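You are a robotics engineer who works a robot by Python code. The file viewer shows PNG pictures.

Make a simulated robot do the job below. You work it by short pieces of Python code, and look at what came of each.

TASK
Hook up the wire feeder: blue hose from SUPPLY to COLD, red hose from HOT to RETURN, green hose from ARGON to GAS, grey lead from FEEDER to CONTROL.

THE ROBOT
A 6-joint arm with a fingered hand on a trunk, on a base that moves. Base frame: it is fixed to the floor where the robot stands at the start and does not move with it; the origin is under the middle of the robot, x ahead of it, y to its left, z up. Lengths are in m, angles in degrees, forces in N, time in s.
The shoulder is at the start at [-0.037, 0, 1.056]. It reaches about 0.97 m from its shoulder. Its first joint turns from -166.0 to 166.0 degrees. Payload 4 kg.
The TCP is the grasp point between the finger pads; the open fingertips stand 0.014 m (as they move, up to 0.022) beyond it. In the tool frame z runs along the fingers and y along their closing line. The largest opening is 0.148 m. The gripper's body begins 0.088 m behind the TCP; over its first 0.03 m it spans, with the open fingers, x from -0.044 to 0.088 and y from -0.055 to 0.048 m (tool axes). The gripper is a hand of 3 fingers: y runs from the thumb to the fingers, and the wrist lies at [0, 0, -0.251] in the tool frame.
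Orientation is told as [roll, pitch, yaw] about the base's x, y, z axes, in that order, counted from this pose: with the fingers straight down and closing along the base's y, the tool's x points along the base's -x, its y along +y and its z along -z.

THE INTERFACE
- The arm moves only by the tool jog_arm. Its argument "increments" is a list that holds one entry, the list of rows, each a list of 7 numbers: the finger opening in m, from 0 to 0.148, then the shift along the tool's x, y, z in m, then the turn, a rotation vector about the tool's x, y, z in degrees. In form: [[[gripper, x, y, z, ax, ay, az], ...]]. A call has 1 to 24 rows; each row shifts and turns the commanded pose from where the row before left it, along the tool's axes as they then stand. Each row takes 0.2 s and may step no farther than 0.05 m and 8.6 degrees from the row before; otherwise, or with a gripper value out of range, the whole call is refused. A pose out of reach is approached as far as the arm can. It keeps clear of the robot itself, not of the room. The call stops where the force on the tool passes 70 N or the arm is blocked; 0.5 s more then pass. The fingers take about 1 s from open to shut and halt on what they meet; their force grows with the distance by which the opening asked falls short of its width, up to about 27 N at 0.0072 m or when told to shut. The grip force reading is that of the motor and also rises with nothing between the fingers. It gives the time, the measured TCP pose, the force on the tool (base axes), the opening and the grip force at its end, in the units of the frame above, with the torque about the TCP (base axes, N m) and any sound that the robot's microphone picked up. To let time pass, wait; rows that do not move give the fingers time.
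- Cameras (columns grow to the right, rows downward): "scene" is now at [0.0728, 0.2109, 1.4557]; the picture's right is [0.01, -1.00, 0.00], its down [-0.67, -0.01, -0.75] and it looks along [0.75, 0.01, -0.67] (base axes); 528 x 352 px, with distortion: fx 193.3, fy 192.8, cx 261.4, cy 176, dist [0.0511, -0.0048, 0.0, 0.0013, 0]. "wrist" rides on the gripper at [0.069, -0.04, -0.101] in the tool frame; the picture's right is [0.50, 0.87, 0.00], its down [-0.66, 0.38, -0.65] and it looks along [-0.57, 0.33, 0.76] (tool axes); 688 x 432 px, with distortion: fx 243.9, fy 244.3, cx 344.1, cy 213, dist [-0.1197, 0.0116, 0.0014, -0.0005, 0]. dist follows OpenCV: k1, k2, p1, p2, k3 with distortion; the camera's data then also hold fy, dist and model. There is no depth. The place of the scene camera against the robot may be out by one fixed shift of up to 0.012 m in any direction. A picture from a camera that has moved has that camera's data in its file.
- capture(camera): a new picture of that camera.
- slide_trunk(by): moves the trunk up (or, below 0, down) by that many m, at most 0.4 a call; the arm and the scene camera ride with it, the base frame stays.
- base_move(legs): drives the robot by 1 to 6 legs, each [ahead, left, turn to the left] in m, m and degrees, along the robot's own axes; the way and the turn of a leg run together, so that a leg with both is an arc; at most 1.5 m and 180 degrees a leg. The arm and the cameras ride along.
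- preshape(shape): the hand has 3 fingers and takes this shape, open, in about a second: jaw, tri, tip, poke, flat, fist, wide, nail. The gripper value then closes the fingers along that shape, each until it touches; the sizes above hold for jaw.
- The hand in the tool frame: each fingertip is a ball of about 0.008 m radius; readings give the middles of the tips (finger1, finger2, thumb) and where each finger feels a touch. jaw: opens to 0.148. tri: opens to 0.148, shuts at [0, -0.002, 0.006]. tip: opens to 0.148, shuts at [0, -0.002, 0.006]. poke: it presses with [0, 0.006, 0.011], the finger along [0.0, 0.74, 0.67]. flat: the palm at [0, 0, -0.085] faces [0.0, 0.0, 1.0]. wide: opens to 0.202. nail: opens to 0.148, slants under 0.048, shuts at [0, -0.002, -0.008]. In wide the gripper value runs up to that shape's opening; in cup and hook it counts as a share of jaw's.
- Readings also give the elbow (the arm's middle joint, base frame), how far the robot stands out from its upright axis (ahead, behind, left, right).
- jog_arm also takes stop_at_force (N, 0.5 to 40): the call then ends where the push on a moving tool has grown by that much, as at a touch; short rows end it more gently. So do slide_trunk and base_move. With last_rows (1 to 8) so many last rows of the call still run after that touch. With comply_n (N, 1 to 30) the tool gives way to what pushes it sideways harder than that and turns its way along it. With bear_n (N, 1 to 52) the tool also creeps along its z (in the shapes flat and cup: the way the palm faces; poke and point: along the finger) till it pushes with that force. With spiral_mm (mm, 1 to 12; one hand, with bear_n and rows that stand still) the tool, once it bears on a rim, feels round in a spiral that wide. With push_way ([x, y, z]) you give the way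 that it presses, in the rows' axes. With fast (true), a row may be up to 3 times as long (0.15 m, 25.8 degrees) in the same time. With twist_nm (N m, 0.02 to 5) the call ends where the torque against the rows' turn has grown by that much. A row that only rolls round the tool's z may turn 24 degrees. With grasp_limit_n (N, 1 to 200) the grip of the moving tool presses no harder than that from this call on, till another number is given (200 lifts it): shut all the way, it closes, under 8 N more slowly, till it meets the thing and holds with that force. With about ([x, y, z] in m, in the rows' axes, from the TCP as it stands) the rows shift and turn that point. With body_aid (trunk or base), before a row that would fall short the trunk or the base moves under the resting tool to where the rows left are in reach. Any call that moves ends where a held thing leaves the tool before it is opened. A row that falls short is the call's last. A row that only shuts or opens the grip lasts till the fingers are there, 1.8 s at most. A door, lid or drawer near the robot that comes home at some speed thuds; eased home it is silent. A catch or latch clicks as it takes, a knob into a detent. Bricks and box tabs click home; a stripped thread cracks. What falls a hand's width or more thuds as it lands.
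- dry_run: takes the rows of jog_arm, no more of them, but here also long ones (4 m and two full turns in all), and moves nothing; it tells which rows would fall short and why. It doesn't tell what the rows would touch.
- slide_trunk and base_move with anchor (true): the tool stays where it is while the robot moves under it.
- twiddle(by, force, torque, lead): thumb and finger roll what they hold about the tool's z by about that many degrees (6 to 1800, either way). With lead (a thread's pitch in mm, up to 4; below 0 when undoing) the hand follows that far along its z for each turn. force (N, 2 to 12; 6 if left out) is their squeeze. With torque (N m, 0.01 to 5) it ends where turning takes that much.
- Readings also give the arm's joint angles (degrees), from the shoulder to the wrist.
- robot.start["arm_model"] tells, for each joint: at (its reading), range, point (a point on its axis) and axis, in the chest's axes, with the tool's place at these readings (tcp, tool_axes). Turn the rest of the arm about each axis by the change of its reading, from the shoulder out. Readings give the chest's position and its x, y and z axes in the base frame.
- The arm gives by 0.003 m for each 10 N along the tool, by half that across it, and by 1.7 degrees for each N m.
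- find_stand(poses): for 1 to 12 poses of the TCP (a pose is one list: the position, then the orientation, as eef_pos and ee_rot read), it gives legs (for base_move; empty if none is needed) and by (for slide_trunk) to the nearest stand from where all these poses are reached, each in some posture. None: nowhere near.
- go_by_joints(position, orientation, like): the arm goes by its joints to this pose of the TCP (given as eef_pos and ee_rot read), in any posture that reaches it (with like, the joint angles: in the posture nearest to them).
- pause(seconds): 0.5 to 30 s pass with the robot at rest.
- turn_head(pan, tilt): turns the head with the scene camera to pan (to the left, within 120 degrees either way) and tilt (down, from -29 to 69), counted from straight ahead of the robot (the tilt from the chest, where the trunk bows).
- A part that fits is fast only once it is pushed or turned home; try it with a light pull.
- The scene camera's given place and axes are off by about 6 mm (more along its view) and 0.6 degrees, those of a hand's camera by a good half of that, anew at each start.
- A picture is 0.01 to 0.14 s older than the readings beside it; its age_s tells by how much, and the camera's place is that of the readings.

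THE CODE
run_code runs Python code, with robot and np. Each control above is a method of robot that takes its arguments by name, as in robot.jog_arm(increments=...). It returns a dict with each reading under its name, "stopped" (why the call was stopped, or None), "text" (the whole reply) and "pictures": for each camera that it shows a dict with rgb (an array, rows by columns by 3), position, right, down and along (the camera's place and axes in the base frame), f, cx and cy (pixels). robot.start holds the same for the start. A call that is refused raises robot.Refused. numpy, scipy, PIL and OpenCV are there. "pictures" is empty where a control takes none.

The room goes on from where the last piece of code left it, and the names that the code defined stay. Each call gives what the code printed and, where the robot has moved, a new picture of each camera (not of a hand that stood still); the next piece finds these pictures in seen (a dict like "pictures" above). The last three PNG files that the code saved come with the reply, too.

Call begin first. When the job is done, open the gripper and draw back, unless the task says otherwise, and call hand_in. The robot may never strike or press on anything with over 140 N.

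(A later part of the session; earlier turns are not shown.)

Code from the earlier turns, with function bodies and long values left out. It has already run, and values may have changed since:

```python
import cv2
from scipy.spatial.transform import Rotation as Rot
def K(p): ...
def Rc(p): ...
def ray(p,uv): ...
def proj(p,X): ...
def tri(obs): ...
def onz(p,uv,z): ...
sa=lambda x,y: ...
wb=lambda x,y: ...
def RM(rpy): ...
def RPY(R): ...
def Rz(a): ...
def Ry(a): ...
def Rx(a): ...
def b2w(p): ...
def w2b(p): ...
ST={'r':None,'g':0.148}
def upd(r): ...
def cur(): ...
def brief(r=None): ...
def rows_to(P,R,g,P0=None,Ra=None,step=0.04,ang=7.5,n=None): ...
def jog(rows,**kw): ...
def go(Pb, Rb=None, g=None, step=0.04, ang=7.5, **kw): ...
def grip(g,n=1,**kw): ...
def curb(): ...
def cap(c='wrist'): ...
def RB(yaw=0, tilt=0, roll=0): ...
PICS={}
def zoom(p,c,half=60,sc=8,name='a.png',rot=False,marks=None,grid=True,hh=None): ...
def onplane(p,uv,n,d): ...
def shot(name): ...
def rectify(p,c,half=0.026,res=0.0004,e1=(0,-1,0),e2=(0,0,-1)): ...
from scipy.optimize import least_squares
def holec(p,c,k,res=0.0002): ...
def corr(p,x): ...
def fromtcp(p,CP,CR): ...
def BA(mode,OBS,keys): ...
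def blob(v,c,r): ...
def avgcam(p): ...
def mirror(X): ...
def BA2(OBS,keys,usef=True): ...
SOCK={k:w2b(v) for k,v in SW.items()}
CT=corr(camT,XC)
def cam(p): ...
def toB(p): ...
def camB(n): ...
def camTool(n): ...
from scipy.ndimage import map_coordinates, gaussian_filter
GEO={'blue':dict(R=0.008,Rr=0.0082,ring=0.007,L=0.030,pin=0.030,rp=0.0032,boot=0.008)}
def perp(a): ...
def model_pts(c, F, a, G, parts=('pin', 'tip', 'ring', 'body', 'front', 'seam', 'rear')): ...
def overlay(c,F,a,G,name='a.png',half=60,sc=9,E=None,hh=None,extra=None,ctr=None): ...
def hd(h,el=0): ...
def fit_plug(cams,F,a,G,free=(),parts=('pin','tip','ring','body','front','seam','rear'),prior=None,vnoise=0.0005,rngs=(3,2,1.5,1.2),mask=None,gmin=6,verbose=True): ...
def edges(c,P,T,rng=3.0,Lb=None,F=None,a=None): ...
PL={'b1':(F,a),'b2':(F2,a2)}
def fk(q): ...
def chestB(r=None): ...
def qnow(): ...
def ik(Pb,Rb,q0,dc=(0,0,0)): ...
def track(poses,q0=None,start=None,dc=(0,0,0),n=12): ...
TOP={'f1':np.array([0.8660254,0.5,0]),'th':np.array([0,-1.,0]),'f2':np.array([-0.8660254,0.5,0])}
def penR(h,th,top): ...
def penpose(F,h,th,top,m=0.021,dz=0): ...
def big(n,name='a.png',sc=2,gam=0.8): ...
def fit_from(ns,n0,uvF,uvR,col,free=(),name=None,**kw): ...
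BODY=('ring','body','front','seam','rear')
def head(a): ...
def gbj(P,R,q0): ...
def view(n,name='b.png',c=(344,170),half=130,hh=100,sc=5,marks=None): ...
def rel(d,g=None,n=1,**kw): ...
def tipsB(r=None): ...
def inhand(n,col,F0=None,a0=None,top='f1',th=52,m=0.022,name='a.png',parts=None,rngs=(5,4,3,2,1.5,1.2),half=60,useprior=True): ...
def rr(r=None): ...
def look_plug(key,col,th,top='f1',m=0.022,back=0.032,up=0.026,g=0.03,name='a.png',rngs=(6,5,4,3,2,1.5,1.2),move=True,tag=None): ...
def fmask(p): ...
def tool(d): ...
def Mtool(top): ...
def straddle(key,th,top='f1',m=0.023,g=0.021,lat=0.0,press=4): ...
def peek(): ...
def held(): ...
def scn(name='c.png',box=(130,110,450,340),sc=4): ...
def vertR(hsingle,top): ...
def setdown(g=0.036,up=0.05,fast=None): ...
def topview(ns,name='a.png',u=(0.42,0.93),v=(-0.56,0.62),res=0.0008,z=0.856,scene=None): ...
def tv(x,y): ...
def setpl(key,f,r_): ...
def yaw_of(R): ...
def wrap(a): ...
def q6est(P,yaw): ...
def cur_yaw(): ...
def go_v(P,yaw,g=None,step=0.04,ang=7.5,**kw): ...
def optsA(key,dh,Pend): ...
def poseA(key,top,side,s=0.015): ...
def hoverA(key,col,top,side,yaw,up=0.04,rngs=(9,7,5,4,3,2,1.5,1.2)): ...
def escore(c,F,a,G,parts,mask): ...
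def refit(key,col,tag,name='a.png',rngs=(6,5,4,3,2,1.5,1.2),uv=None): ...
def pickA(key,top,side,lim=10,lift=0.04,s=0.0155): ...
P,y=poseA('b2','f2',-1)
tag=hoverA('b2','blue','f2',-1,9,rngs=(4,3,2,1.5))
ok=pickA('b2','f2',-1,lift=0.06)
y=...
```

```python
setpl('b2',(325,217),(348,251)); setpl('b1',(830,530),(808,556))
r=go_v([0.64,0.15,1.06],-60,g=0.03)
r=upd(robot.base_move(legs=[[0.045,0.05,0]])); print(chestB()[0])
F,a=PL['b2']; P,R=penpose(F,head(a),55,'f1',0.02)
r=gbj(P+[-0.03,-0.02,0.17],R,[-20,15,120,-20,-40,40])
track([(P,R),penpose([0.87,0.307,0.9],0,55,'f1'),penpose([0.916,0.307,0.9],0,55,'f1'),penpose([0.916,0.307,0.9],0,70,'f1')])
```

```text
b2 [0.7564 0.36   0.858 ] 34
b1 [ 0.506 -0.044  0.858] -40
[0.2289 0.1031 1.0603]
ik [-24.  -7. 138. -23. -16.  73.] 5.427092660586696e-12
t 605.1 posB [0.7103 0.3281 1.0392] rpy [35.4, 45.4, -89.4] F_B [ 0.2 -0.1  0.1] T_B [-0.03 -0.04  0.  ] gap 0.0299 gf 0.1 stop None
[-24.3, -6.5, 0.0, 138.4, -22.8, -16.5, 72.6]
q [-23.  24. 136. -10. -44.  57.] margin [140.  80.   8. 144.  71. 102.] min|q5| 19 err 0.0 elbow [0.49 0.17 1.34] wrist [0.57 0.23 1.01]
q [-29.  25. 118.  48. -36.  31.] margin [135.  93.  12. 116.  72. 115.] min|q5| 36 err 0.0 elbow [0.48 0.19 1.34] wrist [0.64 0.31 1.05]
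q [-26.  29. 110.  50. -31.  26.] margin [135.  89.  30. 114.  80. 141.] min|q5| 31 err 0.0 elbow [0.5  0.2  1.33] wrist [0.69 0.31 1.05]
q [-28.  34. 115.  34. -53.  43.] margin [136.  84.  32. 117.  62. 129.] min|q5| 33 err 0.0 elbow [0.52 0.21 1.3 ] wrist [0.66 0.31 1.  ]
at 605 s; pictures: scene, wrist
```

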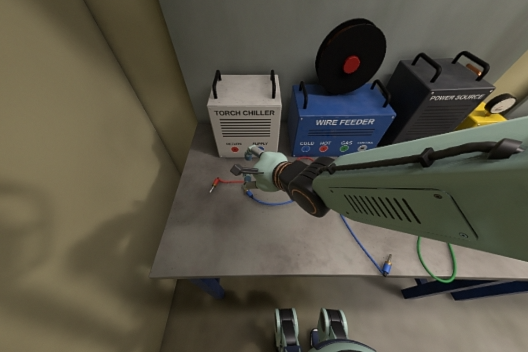

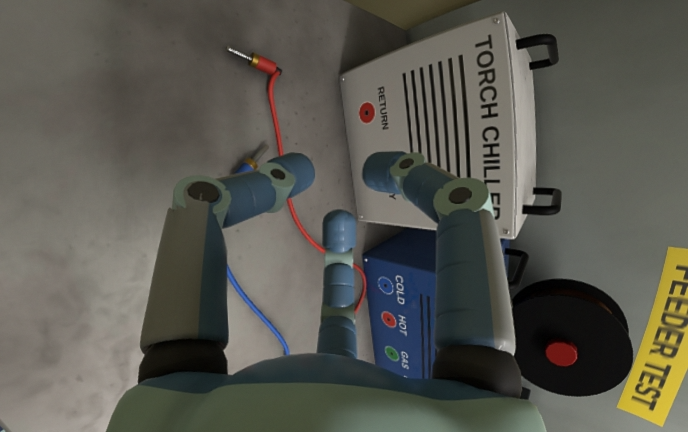

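```python
F,a=look_plug('b2','blue',55,m=0.02,g=0.03,rngs=(6,5,4,3,2,1.5,1.2))
```

```text
b2 F [0.7492 0.3576 0.8576] head 36.5 score 17.4
at 607 s; pictures: scene, wrist, a.png
```

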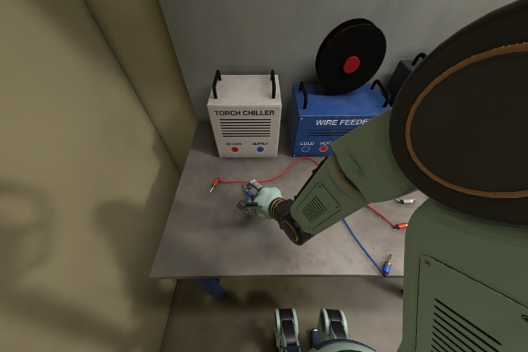

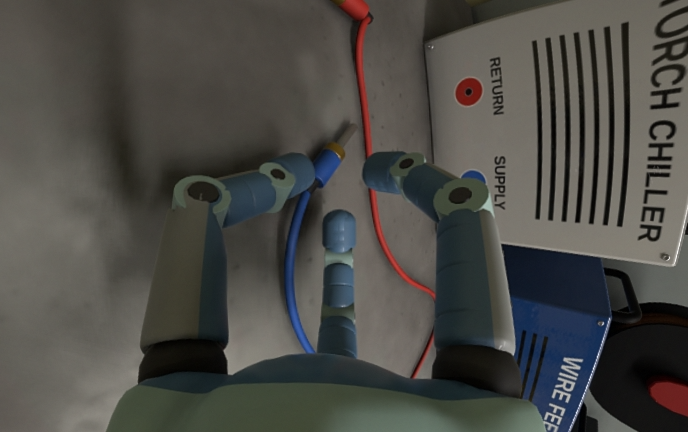

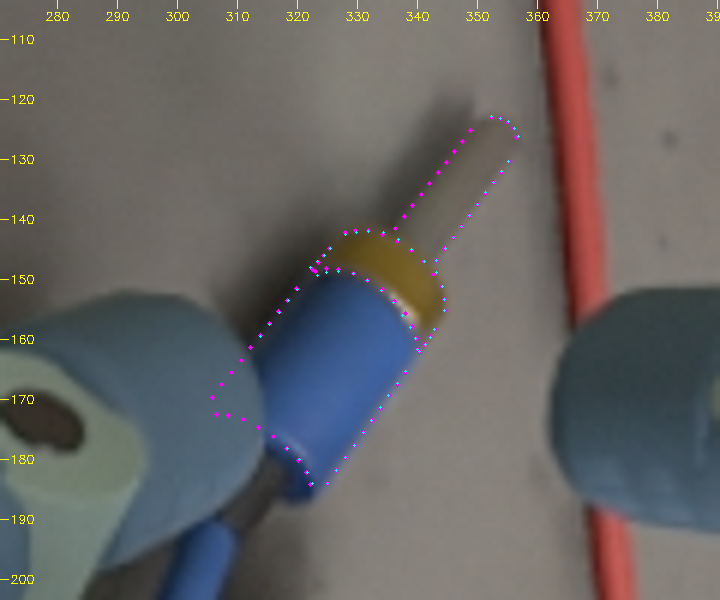

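```python
def tmask(tips,rad=0.0100):
    Z=np.array([0,0,1.]); Cs=[]
    for tp in tips:
        rd=np.r_[tp[:2]/np.linalg.norm(tp[:2]),0]
        Cs+=[tp+0.0015*rd-0.001*Z,tp+0.005*rd-0.007*Z,tp+0.011*rd-0.015*Z,tp+0.017*rd-0.023*Z]
    def mask(c,P,Lb):
        ok=np.ones(len(P),bool); o=c['position']
        for C in Cs:
            d=P-o; L=np.linalg.norm(d,axis=1); d=d/L[:,None]; sC=d@(C-o); dist=np.linalg.norm(C-o-sC[:,None]*d,axis=1)
            ok&=~((dist<rad)&(sC<L+0.002))
        return ok
    return mask
HP={}
def inhand(n,col,F0=None,a0=None,top='f1',name='a.png',rngs=(3,2,1.5,1.2),half=45,sa=0.08,sF=0.003,extra=None,parts=None,verbose=True):
    p=PICS[n]; c=camTool(p); tips=p['tips']; ti={'f1':0,'f2':1,'th':2}[top]; sd=[i for i in range(3) if i!=ti]
    if F0 is None: F0,a0=HP['F'],HP['a']
    M=tips[sd].mean(0); t=TOP[top]; Z=np.array([0,0,1.]); lat=np.cross(Z,t); mk=tmask(tips)
    C0=F0-0.02*a0
    def prior(F,a):
        w=M-F; w=w-(w@a)*a
        return [w@lat/0.0008]+list((a-a0)/sa)+list((F-0.02*a-C0)/sF)
    if parts is None: parts=('pin','tip')+BODY if GEO[col]['rp']>0 else BODY
    F,a,G,dv,E=fit_plug([c],F0,a0,GEO[col],parts=parts,prior=prior,mask=mk,rngs=rngs,verbose=False)
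    w=M-F; nn=np.cross(a,lat)
    if verbose: print(' inhand theta',round(np.degrees(np.arctan2(a[2],a@t)),1),'yaw',round(np.degrees(np.arcsin(a@lat)),1),'m',round(-w@a,4),'lat',round(-w@lat,4),'M above axis',round(w@nn*-1,4),'tip',F+GEO[col]['pin']*a,'n',len(E[0]),'score',round(escore(c,F,a,GEO[col],parts,mk),1))
    im=overlay(c,F,a,GEO[col],name,half=half,sc=int(900/half/2),E=E[0],extra=extra)
    HP.update(F=F,a=a,im=im); return F,a
def pinch(key,col,th=55,m=0.021,lim=5,top='f1',lat=0):
    r=straddle(key,th,top,m=m,lat=lat,g=0.021,press=3)
    if tipsB()[1:,2].min()>0.8622: print('too high'); return False
    r=grip(0.021,3,bear_n=4,push_way=tool([0,0,-1]),grasp_limit_n=lim)
    r=grip(0.012,4,grasp_limit_n=lim,bear_n=4,push_way=tool([0,0,-1])); print(rr())
    P,R=curb(); F,a=PL[key]; HP.update(F=R.T@(F-P),a=R.T@a)
    shot('p0'); inhand('p0',col,name='b.png',rngs=(4,3,2,1.5,1.2))
    r=rel([0,0,0.012],n=3); shot('p1'); print(rr()); inhand('p1',col)
    return held()
ok=pinch('b2','blue')
```

```text
r [0.0185 0.0186 0.0188] z [0.0058 0.0059 0.0055] gap 0.0218 gf 0.1 t 608.9 touch None
STOP stopped in row 8: the force on the tool changed by as much as was asked; the commanded pose now lies on the row's line, as far along as the tool got
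[[0.7436 0.3523 0.8808]
 [0.7408 0.3293 0.8577]
 [0.7228 0.3547 0.8582]]
r [0.0185 0.0183 0.0178] z [0.0058 0.0061 0.0064] gap 0.0208 gf 0.1 t 612.2 touch [None, None, [-0.0054, -0.0173, 0.0144]]
r [0.0119 0.0171 0.0152] z [0.0046 0.0059 0.0047] gap 0.0161 gf 4.3 t 614.4 touch [None, [-0.0115, 0.0043, 0.006], [-0.0046, -0.0123, 0.0096]]
 inhand theta 55.9 yaw -1.7 m 0.023 lat -0.0011 M above axis 0.0005 tip [0.0199 0.0099 0.0496] n 43 score 13.2
r [0.0123 0.0157 0.0161] z [0.0043 0.0064 0.0057] gap 0.0163 gf 3.1 t 616.4 touch [None, [-0.012, 0.0036, 0.0064], [-0.0041, -0.0108, 0.0066]]
 inhand theta 56.7 yaw 1.1 m 0.0226 lat 0.0006 M above axis 0.001 tip [0.0171 0.0111 0.051 ] n 50 score 16.9
at 616 s; pictures: scene, wrist, b.png, a.png
```

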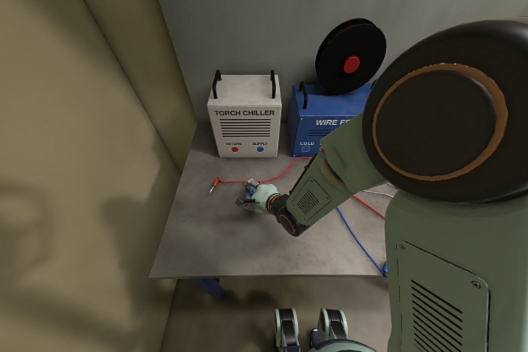

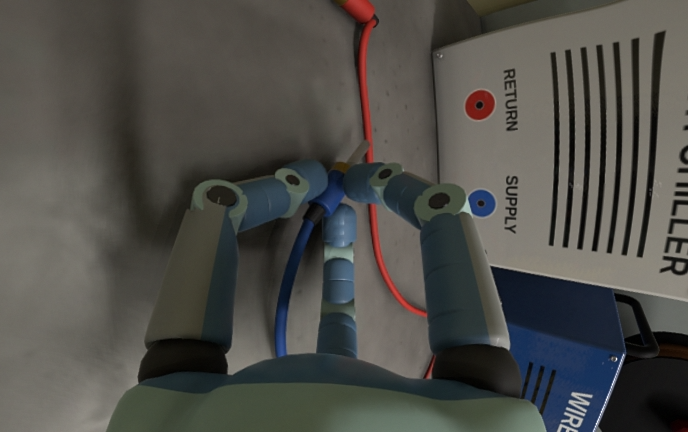

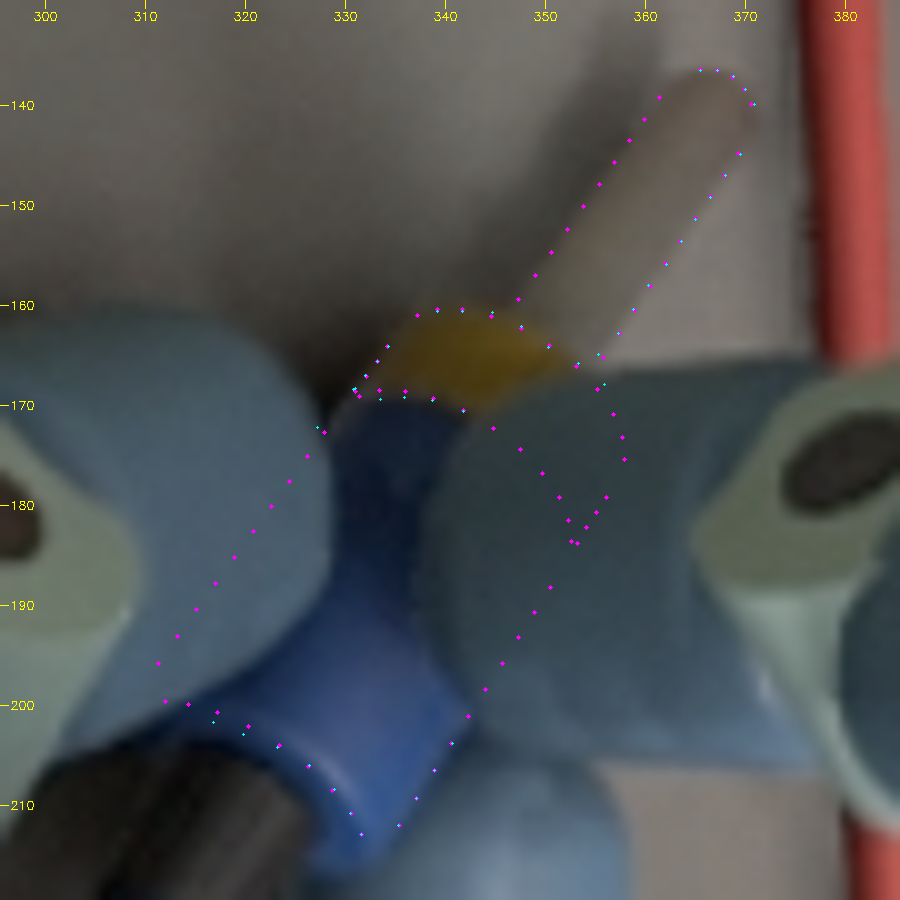

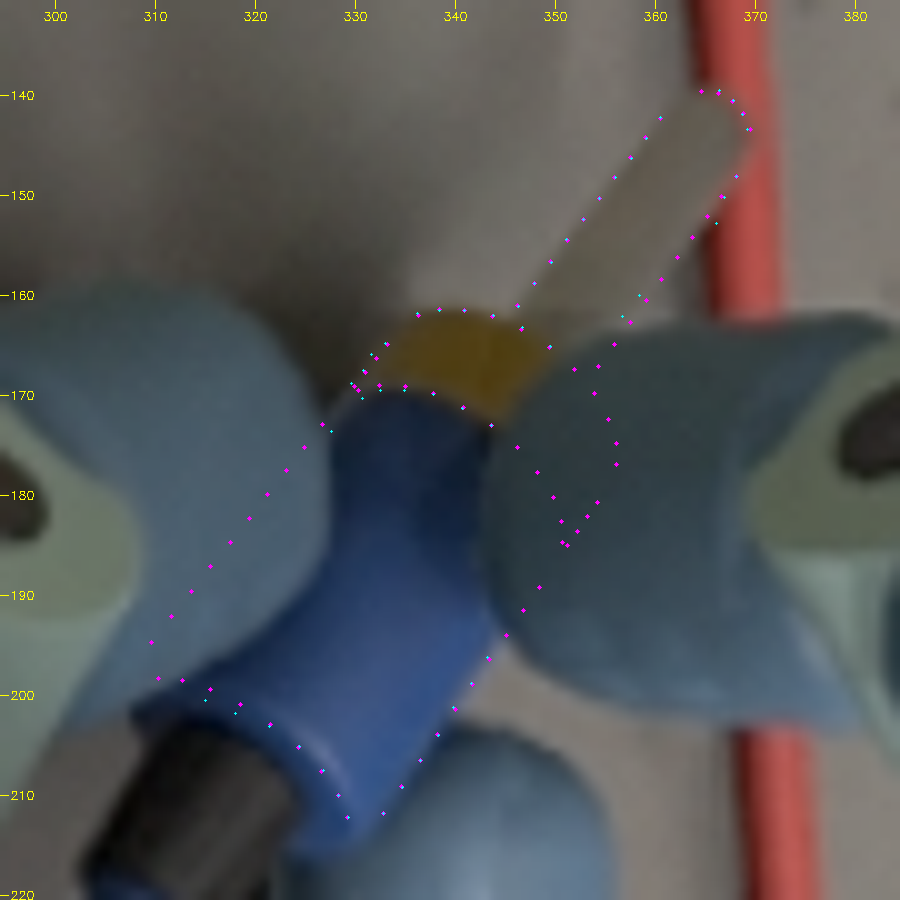

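```python
def align_R(Rn,ah,axis=(1,0,0)):
    aw=Rn@ah; ax=np.cross(aw,axis); s_=np.linalg.norm(ax)
    return Rot.from_rotvec(ax/max(s_,1e-12)*np.arctan2(s_,aw@np.array(axis,float))).as_matrix()@Rn
def pose_at(sock,col,d,Rn=None):
    R=align_R(penR(0,55,'f1') if Rn is None else Rn,HP['a']); tip=HP['F']+GEO[col]['pin']*HP['a']
    return SOCK[sock]+[-d,0,0]-R@tip,R
def rectB(c,ctr,half=0.02,res=0.0001):
    n=int(round(half/res)); g=np.arange(-n,n+1)*res; a,b=np.meshgrid(g,g)
    X=np.array(ctr)+a[...,None]*np.array([0,-1,0])+b[...,None]*np.array([0,0,-1])
    uv=proj(c,X.reshape(-1,3)).reshape(a.shape+(2,)).astype(np.float32)
    return cv2.remap(c['rgb'],uv[...,0],uv[...,1],cv2.INTER_CUBIC)
def camH(n):
    # camera in bench frame, rigid with the tool pose used for planning
    p=PICS[n]; c=camB(n); Rt=Rc(c)@Rc(CT).T; Pt=c['position']-Rt@CT['position']; return c,Pt,Rt
RDISC=0.0153
def find_sock(c,ctr,mask=None,rd=None):
    # fit the outer edge of the coloured disc on the panel plane
    ctr=np.array(ctr,float); ph=np.radians(np.arange(0,360,7.5)); D=np.c_[0*ph,np.cos(ph),np.sin(ph)]; T=np.c_[0*ph,-np.sin(ph),np.cos(ph)]; rd=rd or RDISC
    im=gaussian_filter(c['rgb'].astype(float),(0.5,0.5,0))
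    for rng in(0.004,0.002,0.0012):
        rs=np.arange(rd-rng-0.0005,rd+rng+0.0005,0.0001); X=ctr+D[:,None]*rs[None,:,None]; uv=proj(c,X.reshape(-1,3)).reshape(len(ph),len(rs),2)
        pr=np.stack([map_coordinates(im[...,k],[uv[...,1],uv[...,0]],order=1,mode='nearest') for k in range(3)],-1).min(2)
        g=pr[:,10:]-pr[:,:-10]; i=g.argmax(1); rr_=rs[5:-5][i]; w=np.clip(g.max(1)/25,0,1)
        if mask is not None: w=w*mask(ctr+D*rd)
        o=least_squares(lambda x:np.r_[w*(rr_-x[2]-D[:,1]*x[0]-D[:,2]*x[1])/0.0002,(x[2]-rd)/0.0002],[0,0,rd],loss='cauchy',x_scale=0.001)
        ctr=ctr+[0,o.x[0],o.x[1]]
    return ctr,o.x[2],int(((abs(o.fun[:-1])<2)&(w>0.3)).sum())
def measure(sock,col,tag='m',name='a.png',**kw):
    shot(tag); c,Pt,Rt=camH(tag); F,a=inhand(tag,col,name=None,**kw); G=GEO[col]
    tm=tmask(PICS[tag]['tips'],0.012); ct=camTool(tag)
    def mask(X):
        Xt=(X-Pt)@Rt; ok=tm(ct,Xt,None); o=ct['position']; d=Xt-o; d/=np.linalg.norm(d,axis=1)[:,None]
        for s_ in np.arange(-0.03,G['pin'],0.002):
            C=F+s_*a-o; ok&=np.linalg.norm(C-(d@C)[:,None]*d,axis=1)>(0.0095 if s_<0 else max(G['rp'],0.0)+0.0012 if G['rp']>0 else 0.0075)
        return ok
    H,rd,n=find_sock(c,SOCK[sock],mask)
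    tip=Rt@(F+G['pin']*a)+Pt; aw=Rt@a
    print(' hole',H,'rd',round(rd,5),'n',n,'| hole-tip',(H-tip).round(4),'axis yaw',round(head(aw),1),'el',round(np.degrees(np.arcsin(aw[2])),1),'F',w2b(ST['r']['mean force']).round(1),'gf',ST['r']['gripper_force'])
    ph=np.radians(np.arange(0,360,30)); ring=np.r_[H+rd*np.c_[0*ph,np.cos(ph),np.sin(ph)],[H]]
    overlay(ct,F,a,G,name,half=55,sc=9,extra=proj(c,ring),ctr=(360,160))
    HP.update(H=H,tip=tip,aw=aw,Pt=Pt,Rt=Rt); return H-tip,aw
r=rel([0,0,0.03],n=5)
r=go(*pose_at('SUPPLY','blue',0.02),step=0.008,ang=2.5); print(rr())
d,aw=measure('SUPPLY','blue',rngs=(5,4,3,2,1.5,1.2))
```

```text
r [0.0123 0.0169 0.0142] z [0.0043 0.0058 0.0063] gap 0.0160 gf 2.9 t 621.2 touch [None, [-0.0122, 0.0027, 0.0073], [-0.0032, -0.0099, 0.0066]]
 inhand theta 56.5 yaw -1.4 m 0.0235 lat -0.0006 M above axis 0.003 tip [0.0172 0.0099 0.0527] n 52 score 21.2
 hole [0.9165 0.3075 0.9008] rd 0.01445 n 45 | hole-tip [ 0.0192 -0.0005  0.001 ] axis yaw 2.3 el 0.3 F [ 0.1 -0.3 -0.4] gf 3.3
at 622 s; pictures: scene, wrist, a.png
```

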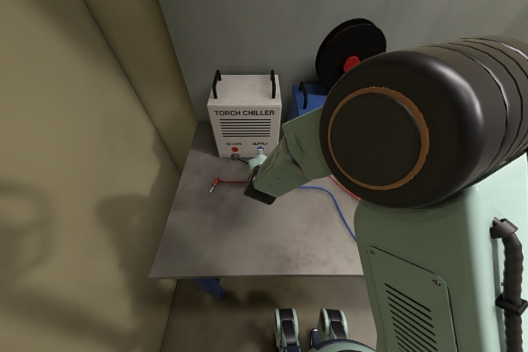

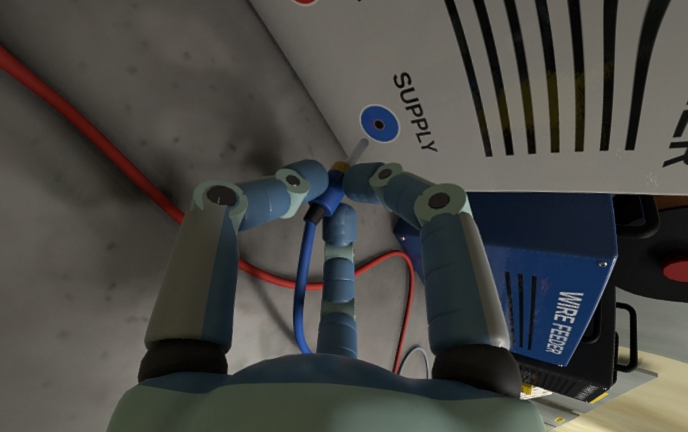

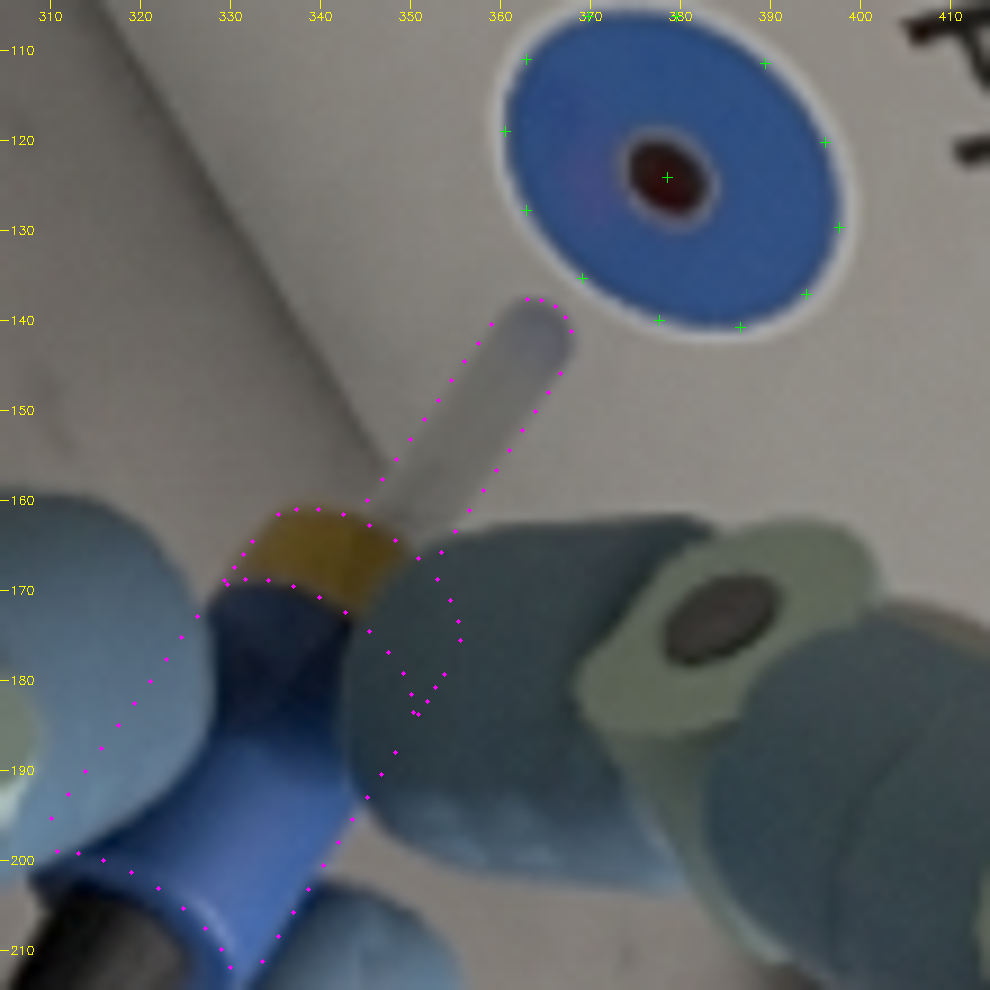

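```python
import inspect
RDISC=0.0145
r=rel([0.013,-0.0005,0.001],n=4,stop_at_force=3); print(rr())
d,aw=measure('SUPPLY','blue')
```

```text
r [0.0123 0.016  0.0161] z [0.0043 0.0064 0.006 ] gap 0.0162 gf 3.0 t 623.0 touch [None, [-0.011, 0.0026, 0.0063], [-0.003, -0.0104, 0.0063]]
 inhand theta 56.6 yaw -1.3 m 0.0234 lat 0.0003 M above axis 0.002 tip [0.0178 0.0098 0.0522] n 55 score 20.1
 hole [0.9165 0.308  0.8984] rd 0.01445 n 42 | hole-tip [ 0.0062  0.0005 -0.0005] axis yaw 2.2 el 0.2 F [-0.   0.3 -0.5] gf 3.0
at 624 s; pictures: scene, wrist, a.png
```

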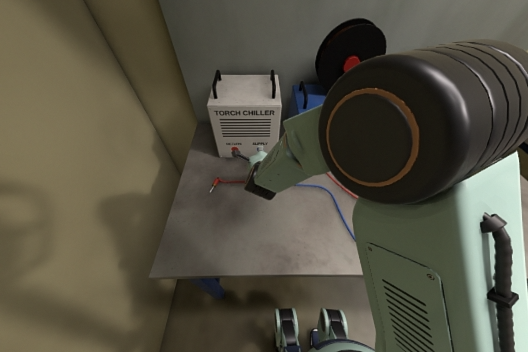

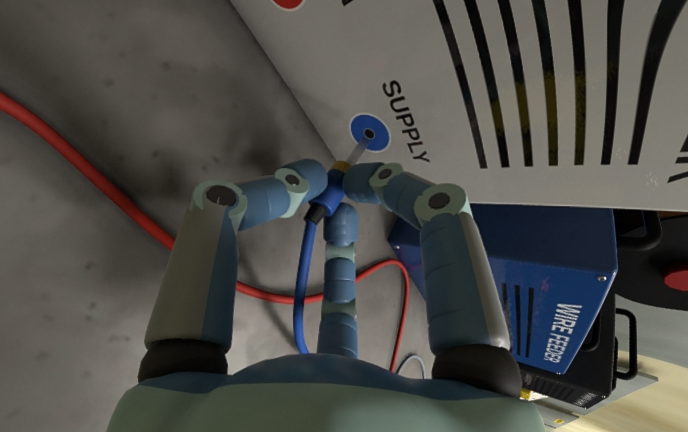

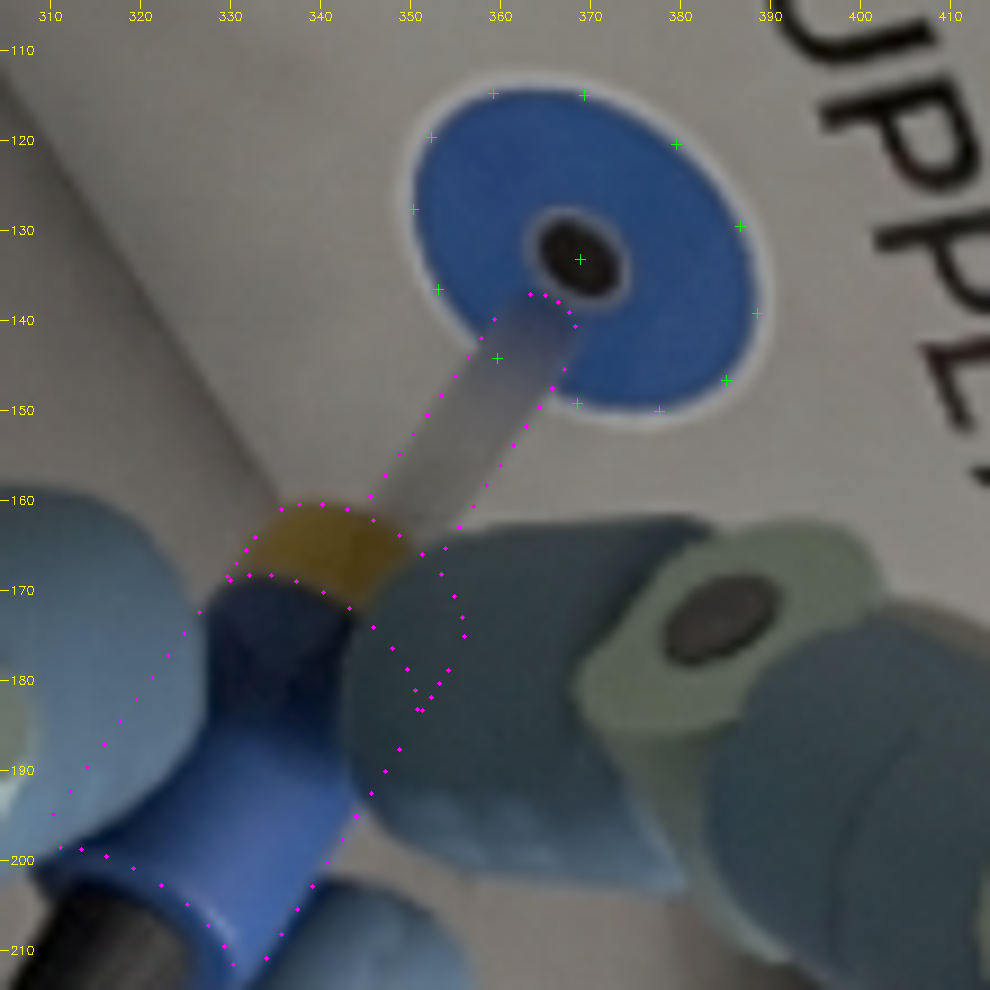

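```python
r=rel([0.004,0.0004,0.0],n=4,stop_at_force=2); print(rr(), r['stopped'])
d,aw=measure('SUPPLY','blue',name='b.png')
r=rel([0.004,0.0,0.0],n=4,stop_at_force=2); print(rr(), r['stopped'])
d,aw=measure('SUPPLY','blue')
```

```text
r [0.0123 0.017  0.0161] z [0.0043 0.0065 0.006 ] gap 0.0162 gf 3.1 t 624.8 touch [None, [-0.0116, 0.0025, 0.0061], [-0.0041, -0.0113, 0.0056]] None
 inhand theta 56.7 yaw 0.8 m 0.0235 lat 0.0008 M above axis 0.0023 tip [0.0161 0.011  0.0526] n 52 score 20.8
 hole [0.9165 0.3075 0.8998] rd 0.01447 n 41 | hole-tip [0.0029 0.0023 0.0004] axis yaw 0.1 el 0.0 F [ 0.1  0.1 -0.2] gf 3.7
r [0.0123 0.017  0.0161] z [0.0043 0.0065 0.006 ] gap 0.0162 gf 2.9 t 626.4 touch [None, [-0.0114, 0.0025, 0.0058], [-0.0036, -0.0109, 0.0061]] None
 inhand theta 55.7 yaw -0.7 m 0.0241 lat 0.0004 M above axis 0.0038 tip [0.0171 0.0107 0.0529] n 54 score 21.1
 hole [0.9165 0.3069 0.8999] rd 0.0144 n 41 | hole-tip [-0.0014  0.0015 -0.0011] axis yaw 1.8 el 1.0 F [-0.1  0.1 -0.6] gf 3.0
at 627 s; pictures: scene, wrist, b.png, a.png
```

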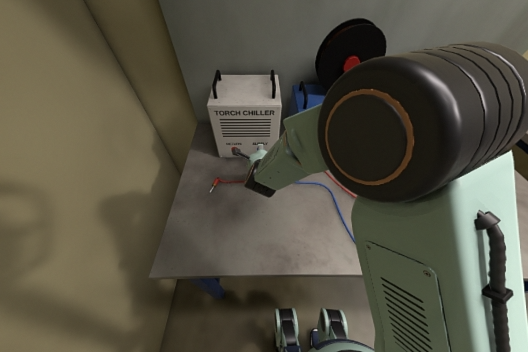

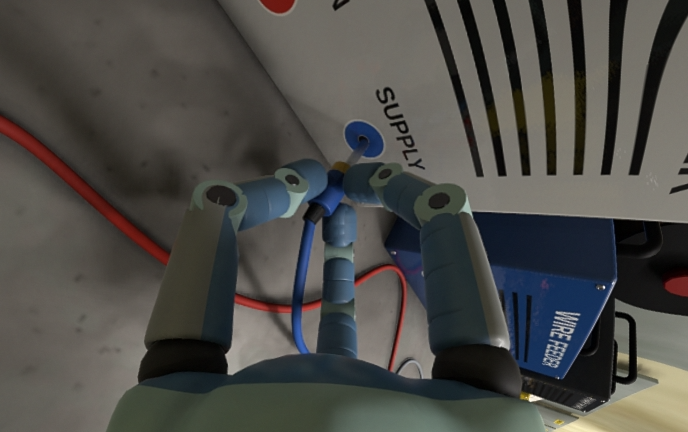

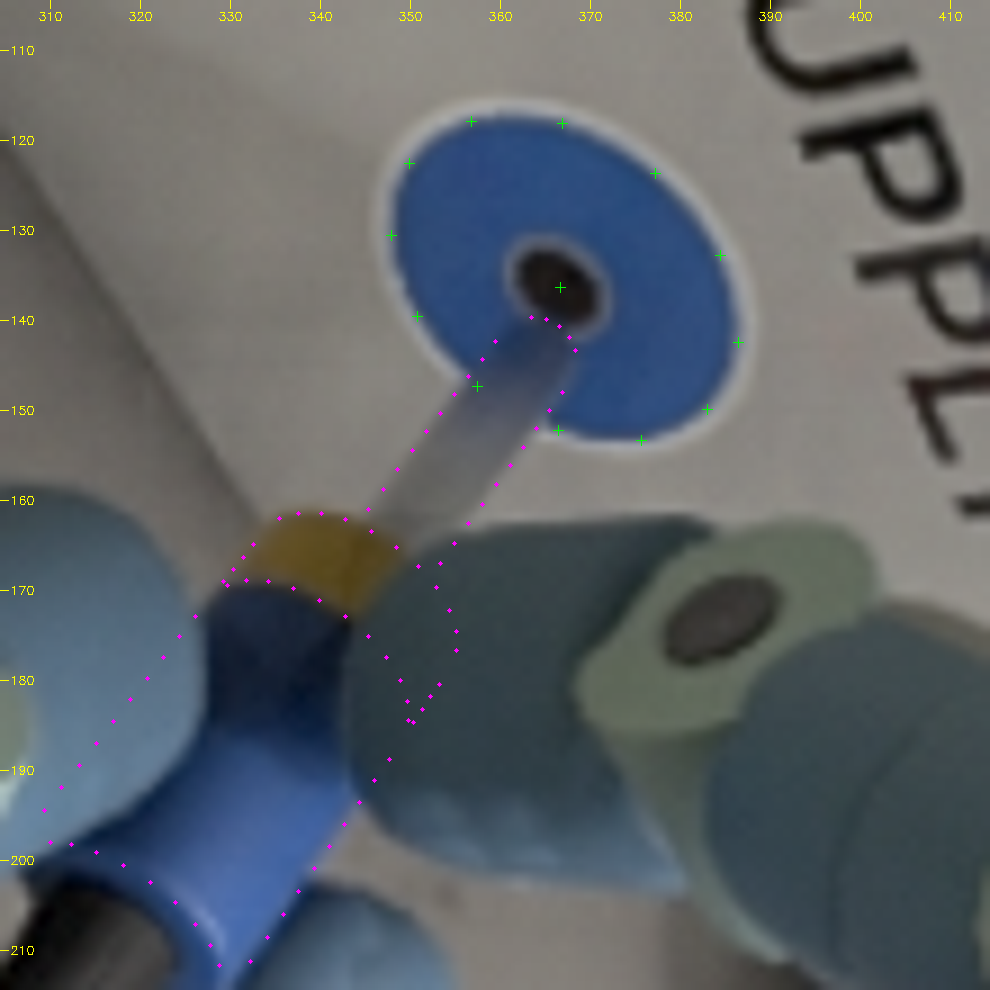

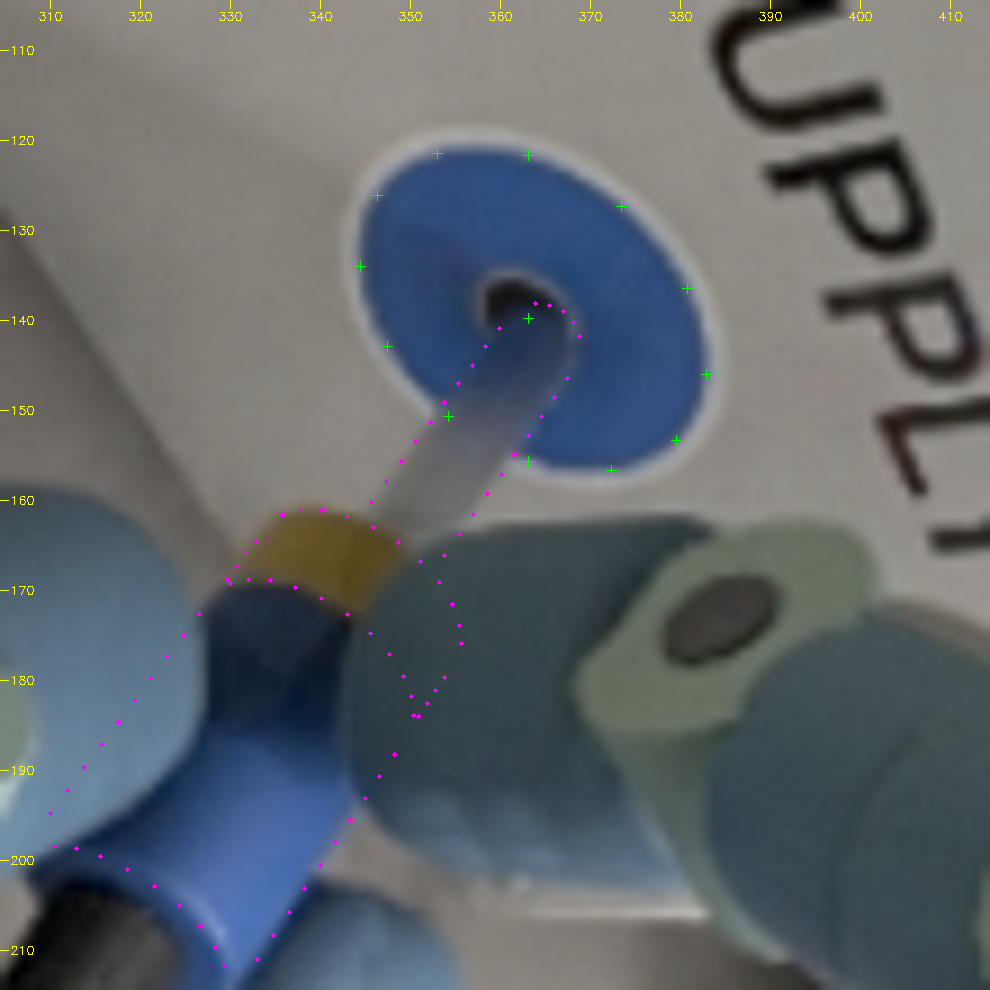

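```python
r=rel([0.0,0.0011,-0.0008],n=2,stop_at_force=2); print(rr(), r['stopped'])
r=rel([0.006,0.0,0.0],n=6,stop_at_force=2); print(rr(), r['stopped'], w2b(r['force']) if 'force' in r else r.keys())
d,aw=measure('SUPPLY','blue')
```

```text
r [0.0123 0.0169 0.0161] z [0.0043 0.0055 0.006 ] gap 0.0162 gf 3.0 t 627.6 touch [None, [-0.0126, 0.0033, 0.0061], [-0.004, -0.0106, 0.0064]] None
r [0.0123 0.0169 0.0161] z [0.0043 0.0055 0.006 ] gap 0.0162 gf 2.7 t 629.2 touch [None, [-0.0126, 0.0024, 0.0058], [-0.0038, -0.0111, 0.0062]] None dict_keys(['stopped', 'text', 'clock', 'eef_pos', 'ee_rot', 'ft_force', 'wrist_torque', 'finger_gap', 'gripper_force', 'shape', 'fingertips', 'touch', 'joint angles', 'elbow', "joints allow a turn about the tool's z of", 'trunk travel left (down, up)', 'robot x, y, heading', 'stands out', 'chest position', 'chest axes', 'head pan, tilt', 'pictures'])
 inhand theta 57.3 yaw 0.5 m 0.0238 lat 0.0005 M above axis 0.0031 tip [0.0159 0.0108 0.0531] n 46 score 18.5
 hole [0.9165 0.3081 0.9007] rd 0.01439 n 35 | hole-tip [-0.0071  0.0005  0.0011] axis yaw 0.4 el -0.6 F [-0.1 -0.  -0.3] gf 3.2
at 630 s; pictures: scene, wrist, a.png
```

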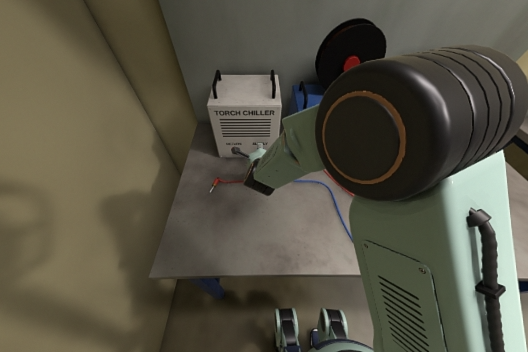

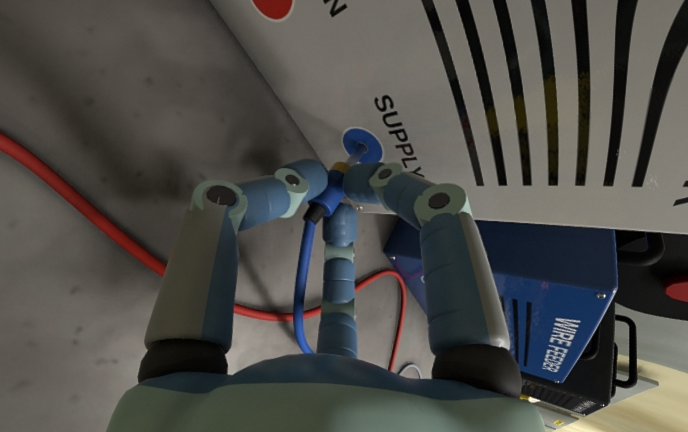

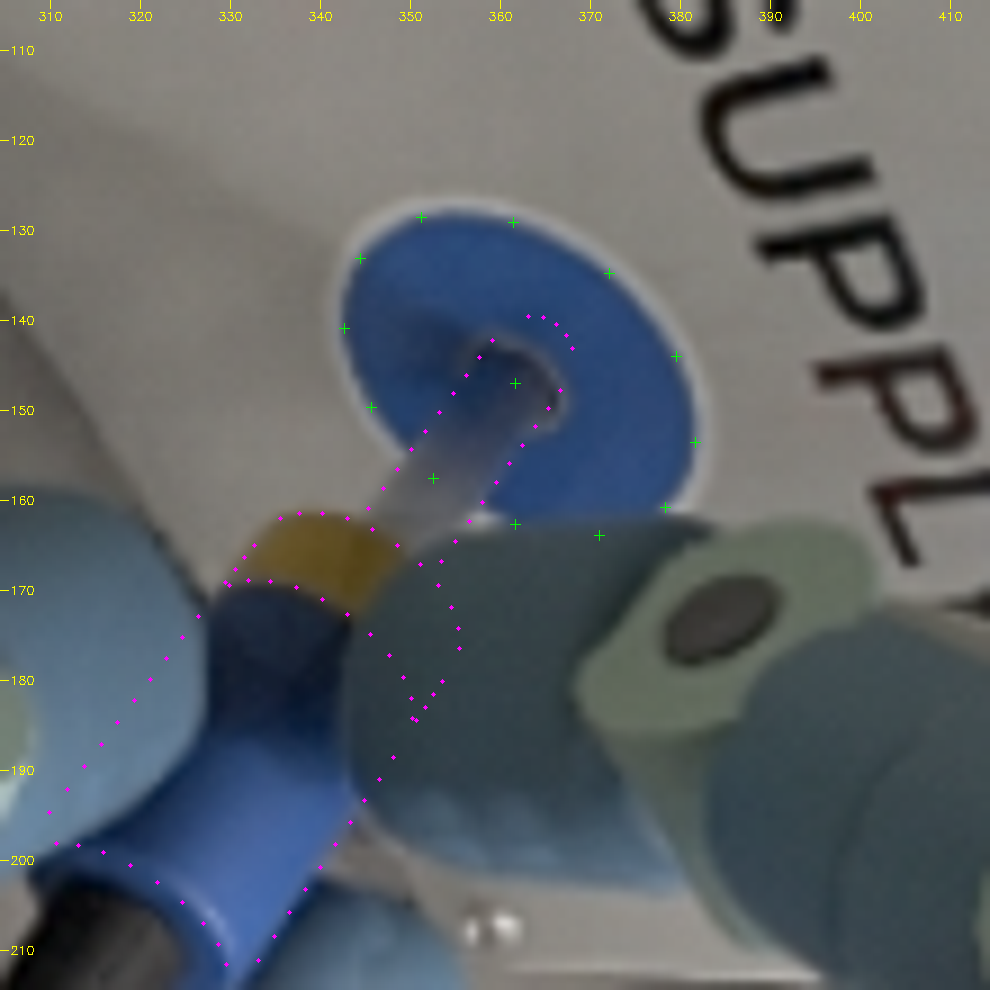

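```python
def frc(): return w2b(ST['r']['ft_force']).round(1)
def snd():
    r=ST['r']; return [ (k,r[k]) for k in r if 'sound' in k.lower() or 'heard' in k.lower()] or [l for l in r['text'].split('\n') if 'click' in l.lower() or 'thud' in l.lower() or 'sound' in l.lower()]
for i in range(4):
    r=rel([0.004,0.0,0.0],n=4,stop_at_force=2.5); print(curb()[0].round(4),frc(),r['gripper_force'],r['stopped'],snd())
    if r['stopped']: break
d,aw=measure('SUPPLY','blue')
```

```text
[0.8722 0.3073 0.9123] [-0.6  0.8  0.3] 3.2 None []
STOP stopped in row 4: the force on the tool changed by as much as was asked; the commanded pose now lies on the row's line, as far along as the tool got
[0.8745 0.3074 0.9117] [-0.6 -0.2 -0.3] 3.2 stopped in row 4: the force on the tool changed by as much as was asked; the commanded pose now lies on the row's line, as far along as the tool got []
 inhand theta 55.6 yaw -1.5 m 0.0242 lat 0.0004 M above axis 0.0035 tip [0.0174 0.0101 0.0522] n 42 score 18.9
 hole [0.9165 0.3076 0.9001] rd 0.01442 n 26 | hole-tip [-0.0125 -0.0006 -0.0003] axis yaw 2.4 el 1.1 F [-0.4 -0.1 -0.6] gf 3.6
at 633 s; pictures: scene, wrist, a.png
```

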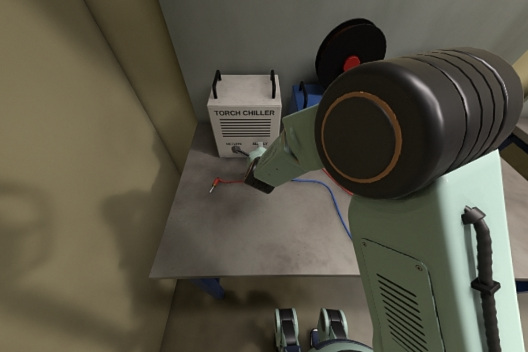

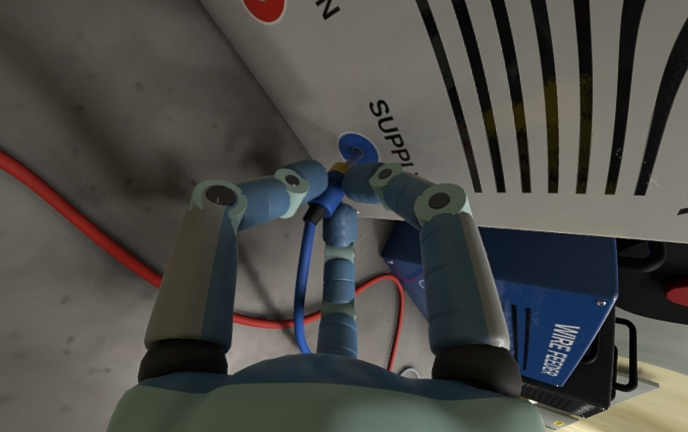

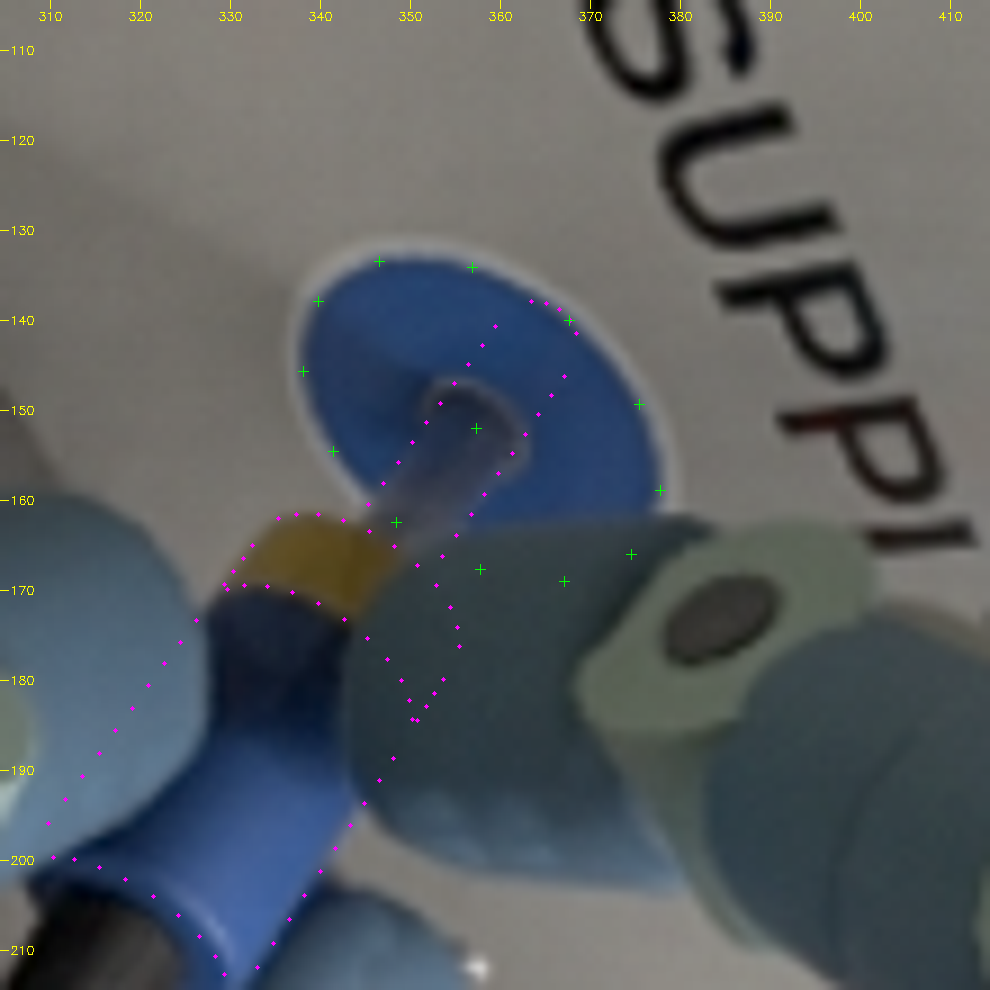

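```python
for i in range(2):
    r=rel([0.004,0.0,0.0],n=4,stop_at_force=5); print(curb()[0].round(4),frc(),r['gripper_force'],r['stopped'],snd())
    if r['stopped']: break
d,aw=measure('SUPPLY','blue'); print(rr())
```

```text
[0.8787 0.3069 0.9137] [-3.6  1.2 -1.1] 5.0 None []
[0.8831 0.3066 0.9131] [-4.1 -0.6  0.3] 5.2 None []
 inhand theta 54.8 yaw 0.2 m 0.0262 lat 0.0001 M above axis 0.0035 tip [0.0184 0.0115 0.0534] n 20 score 8.1
 hole [0.9165 0.3074 0.9001] rd 0.01443 n 22 | hole-tip [-0.0222  0.0001 -0.0017] axis yaw 0.8 el 1.9 F [-3.7 -0.1 -0.3] gf 5.0
r [0.0104 0.0163 0.0153] z [0.0036 0.0048 0.0053] gap 0.0169 gf 5.0 t 636.1 touch [None, [-0.0108, 0.0035, 0.0061], [-0.0044, -0.0102, 0.0052]]
at 636 s; pictures: scene, wrist, a.png
```

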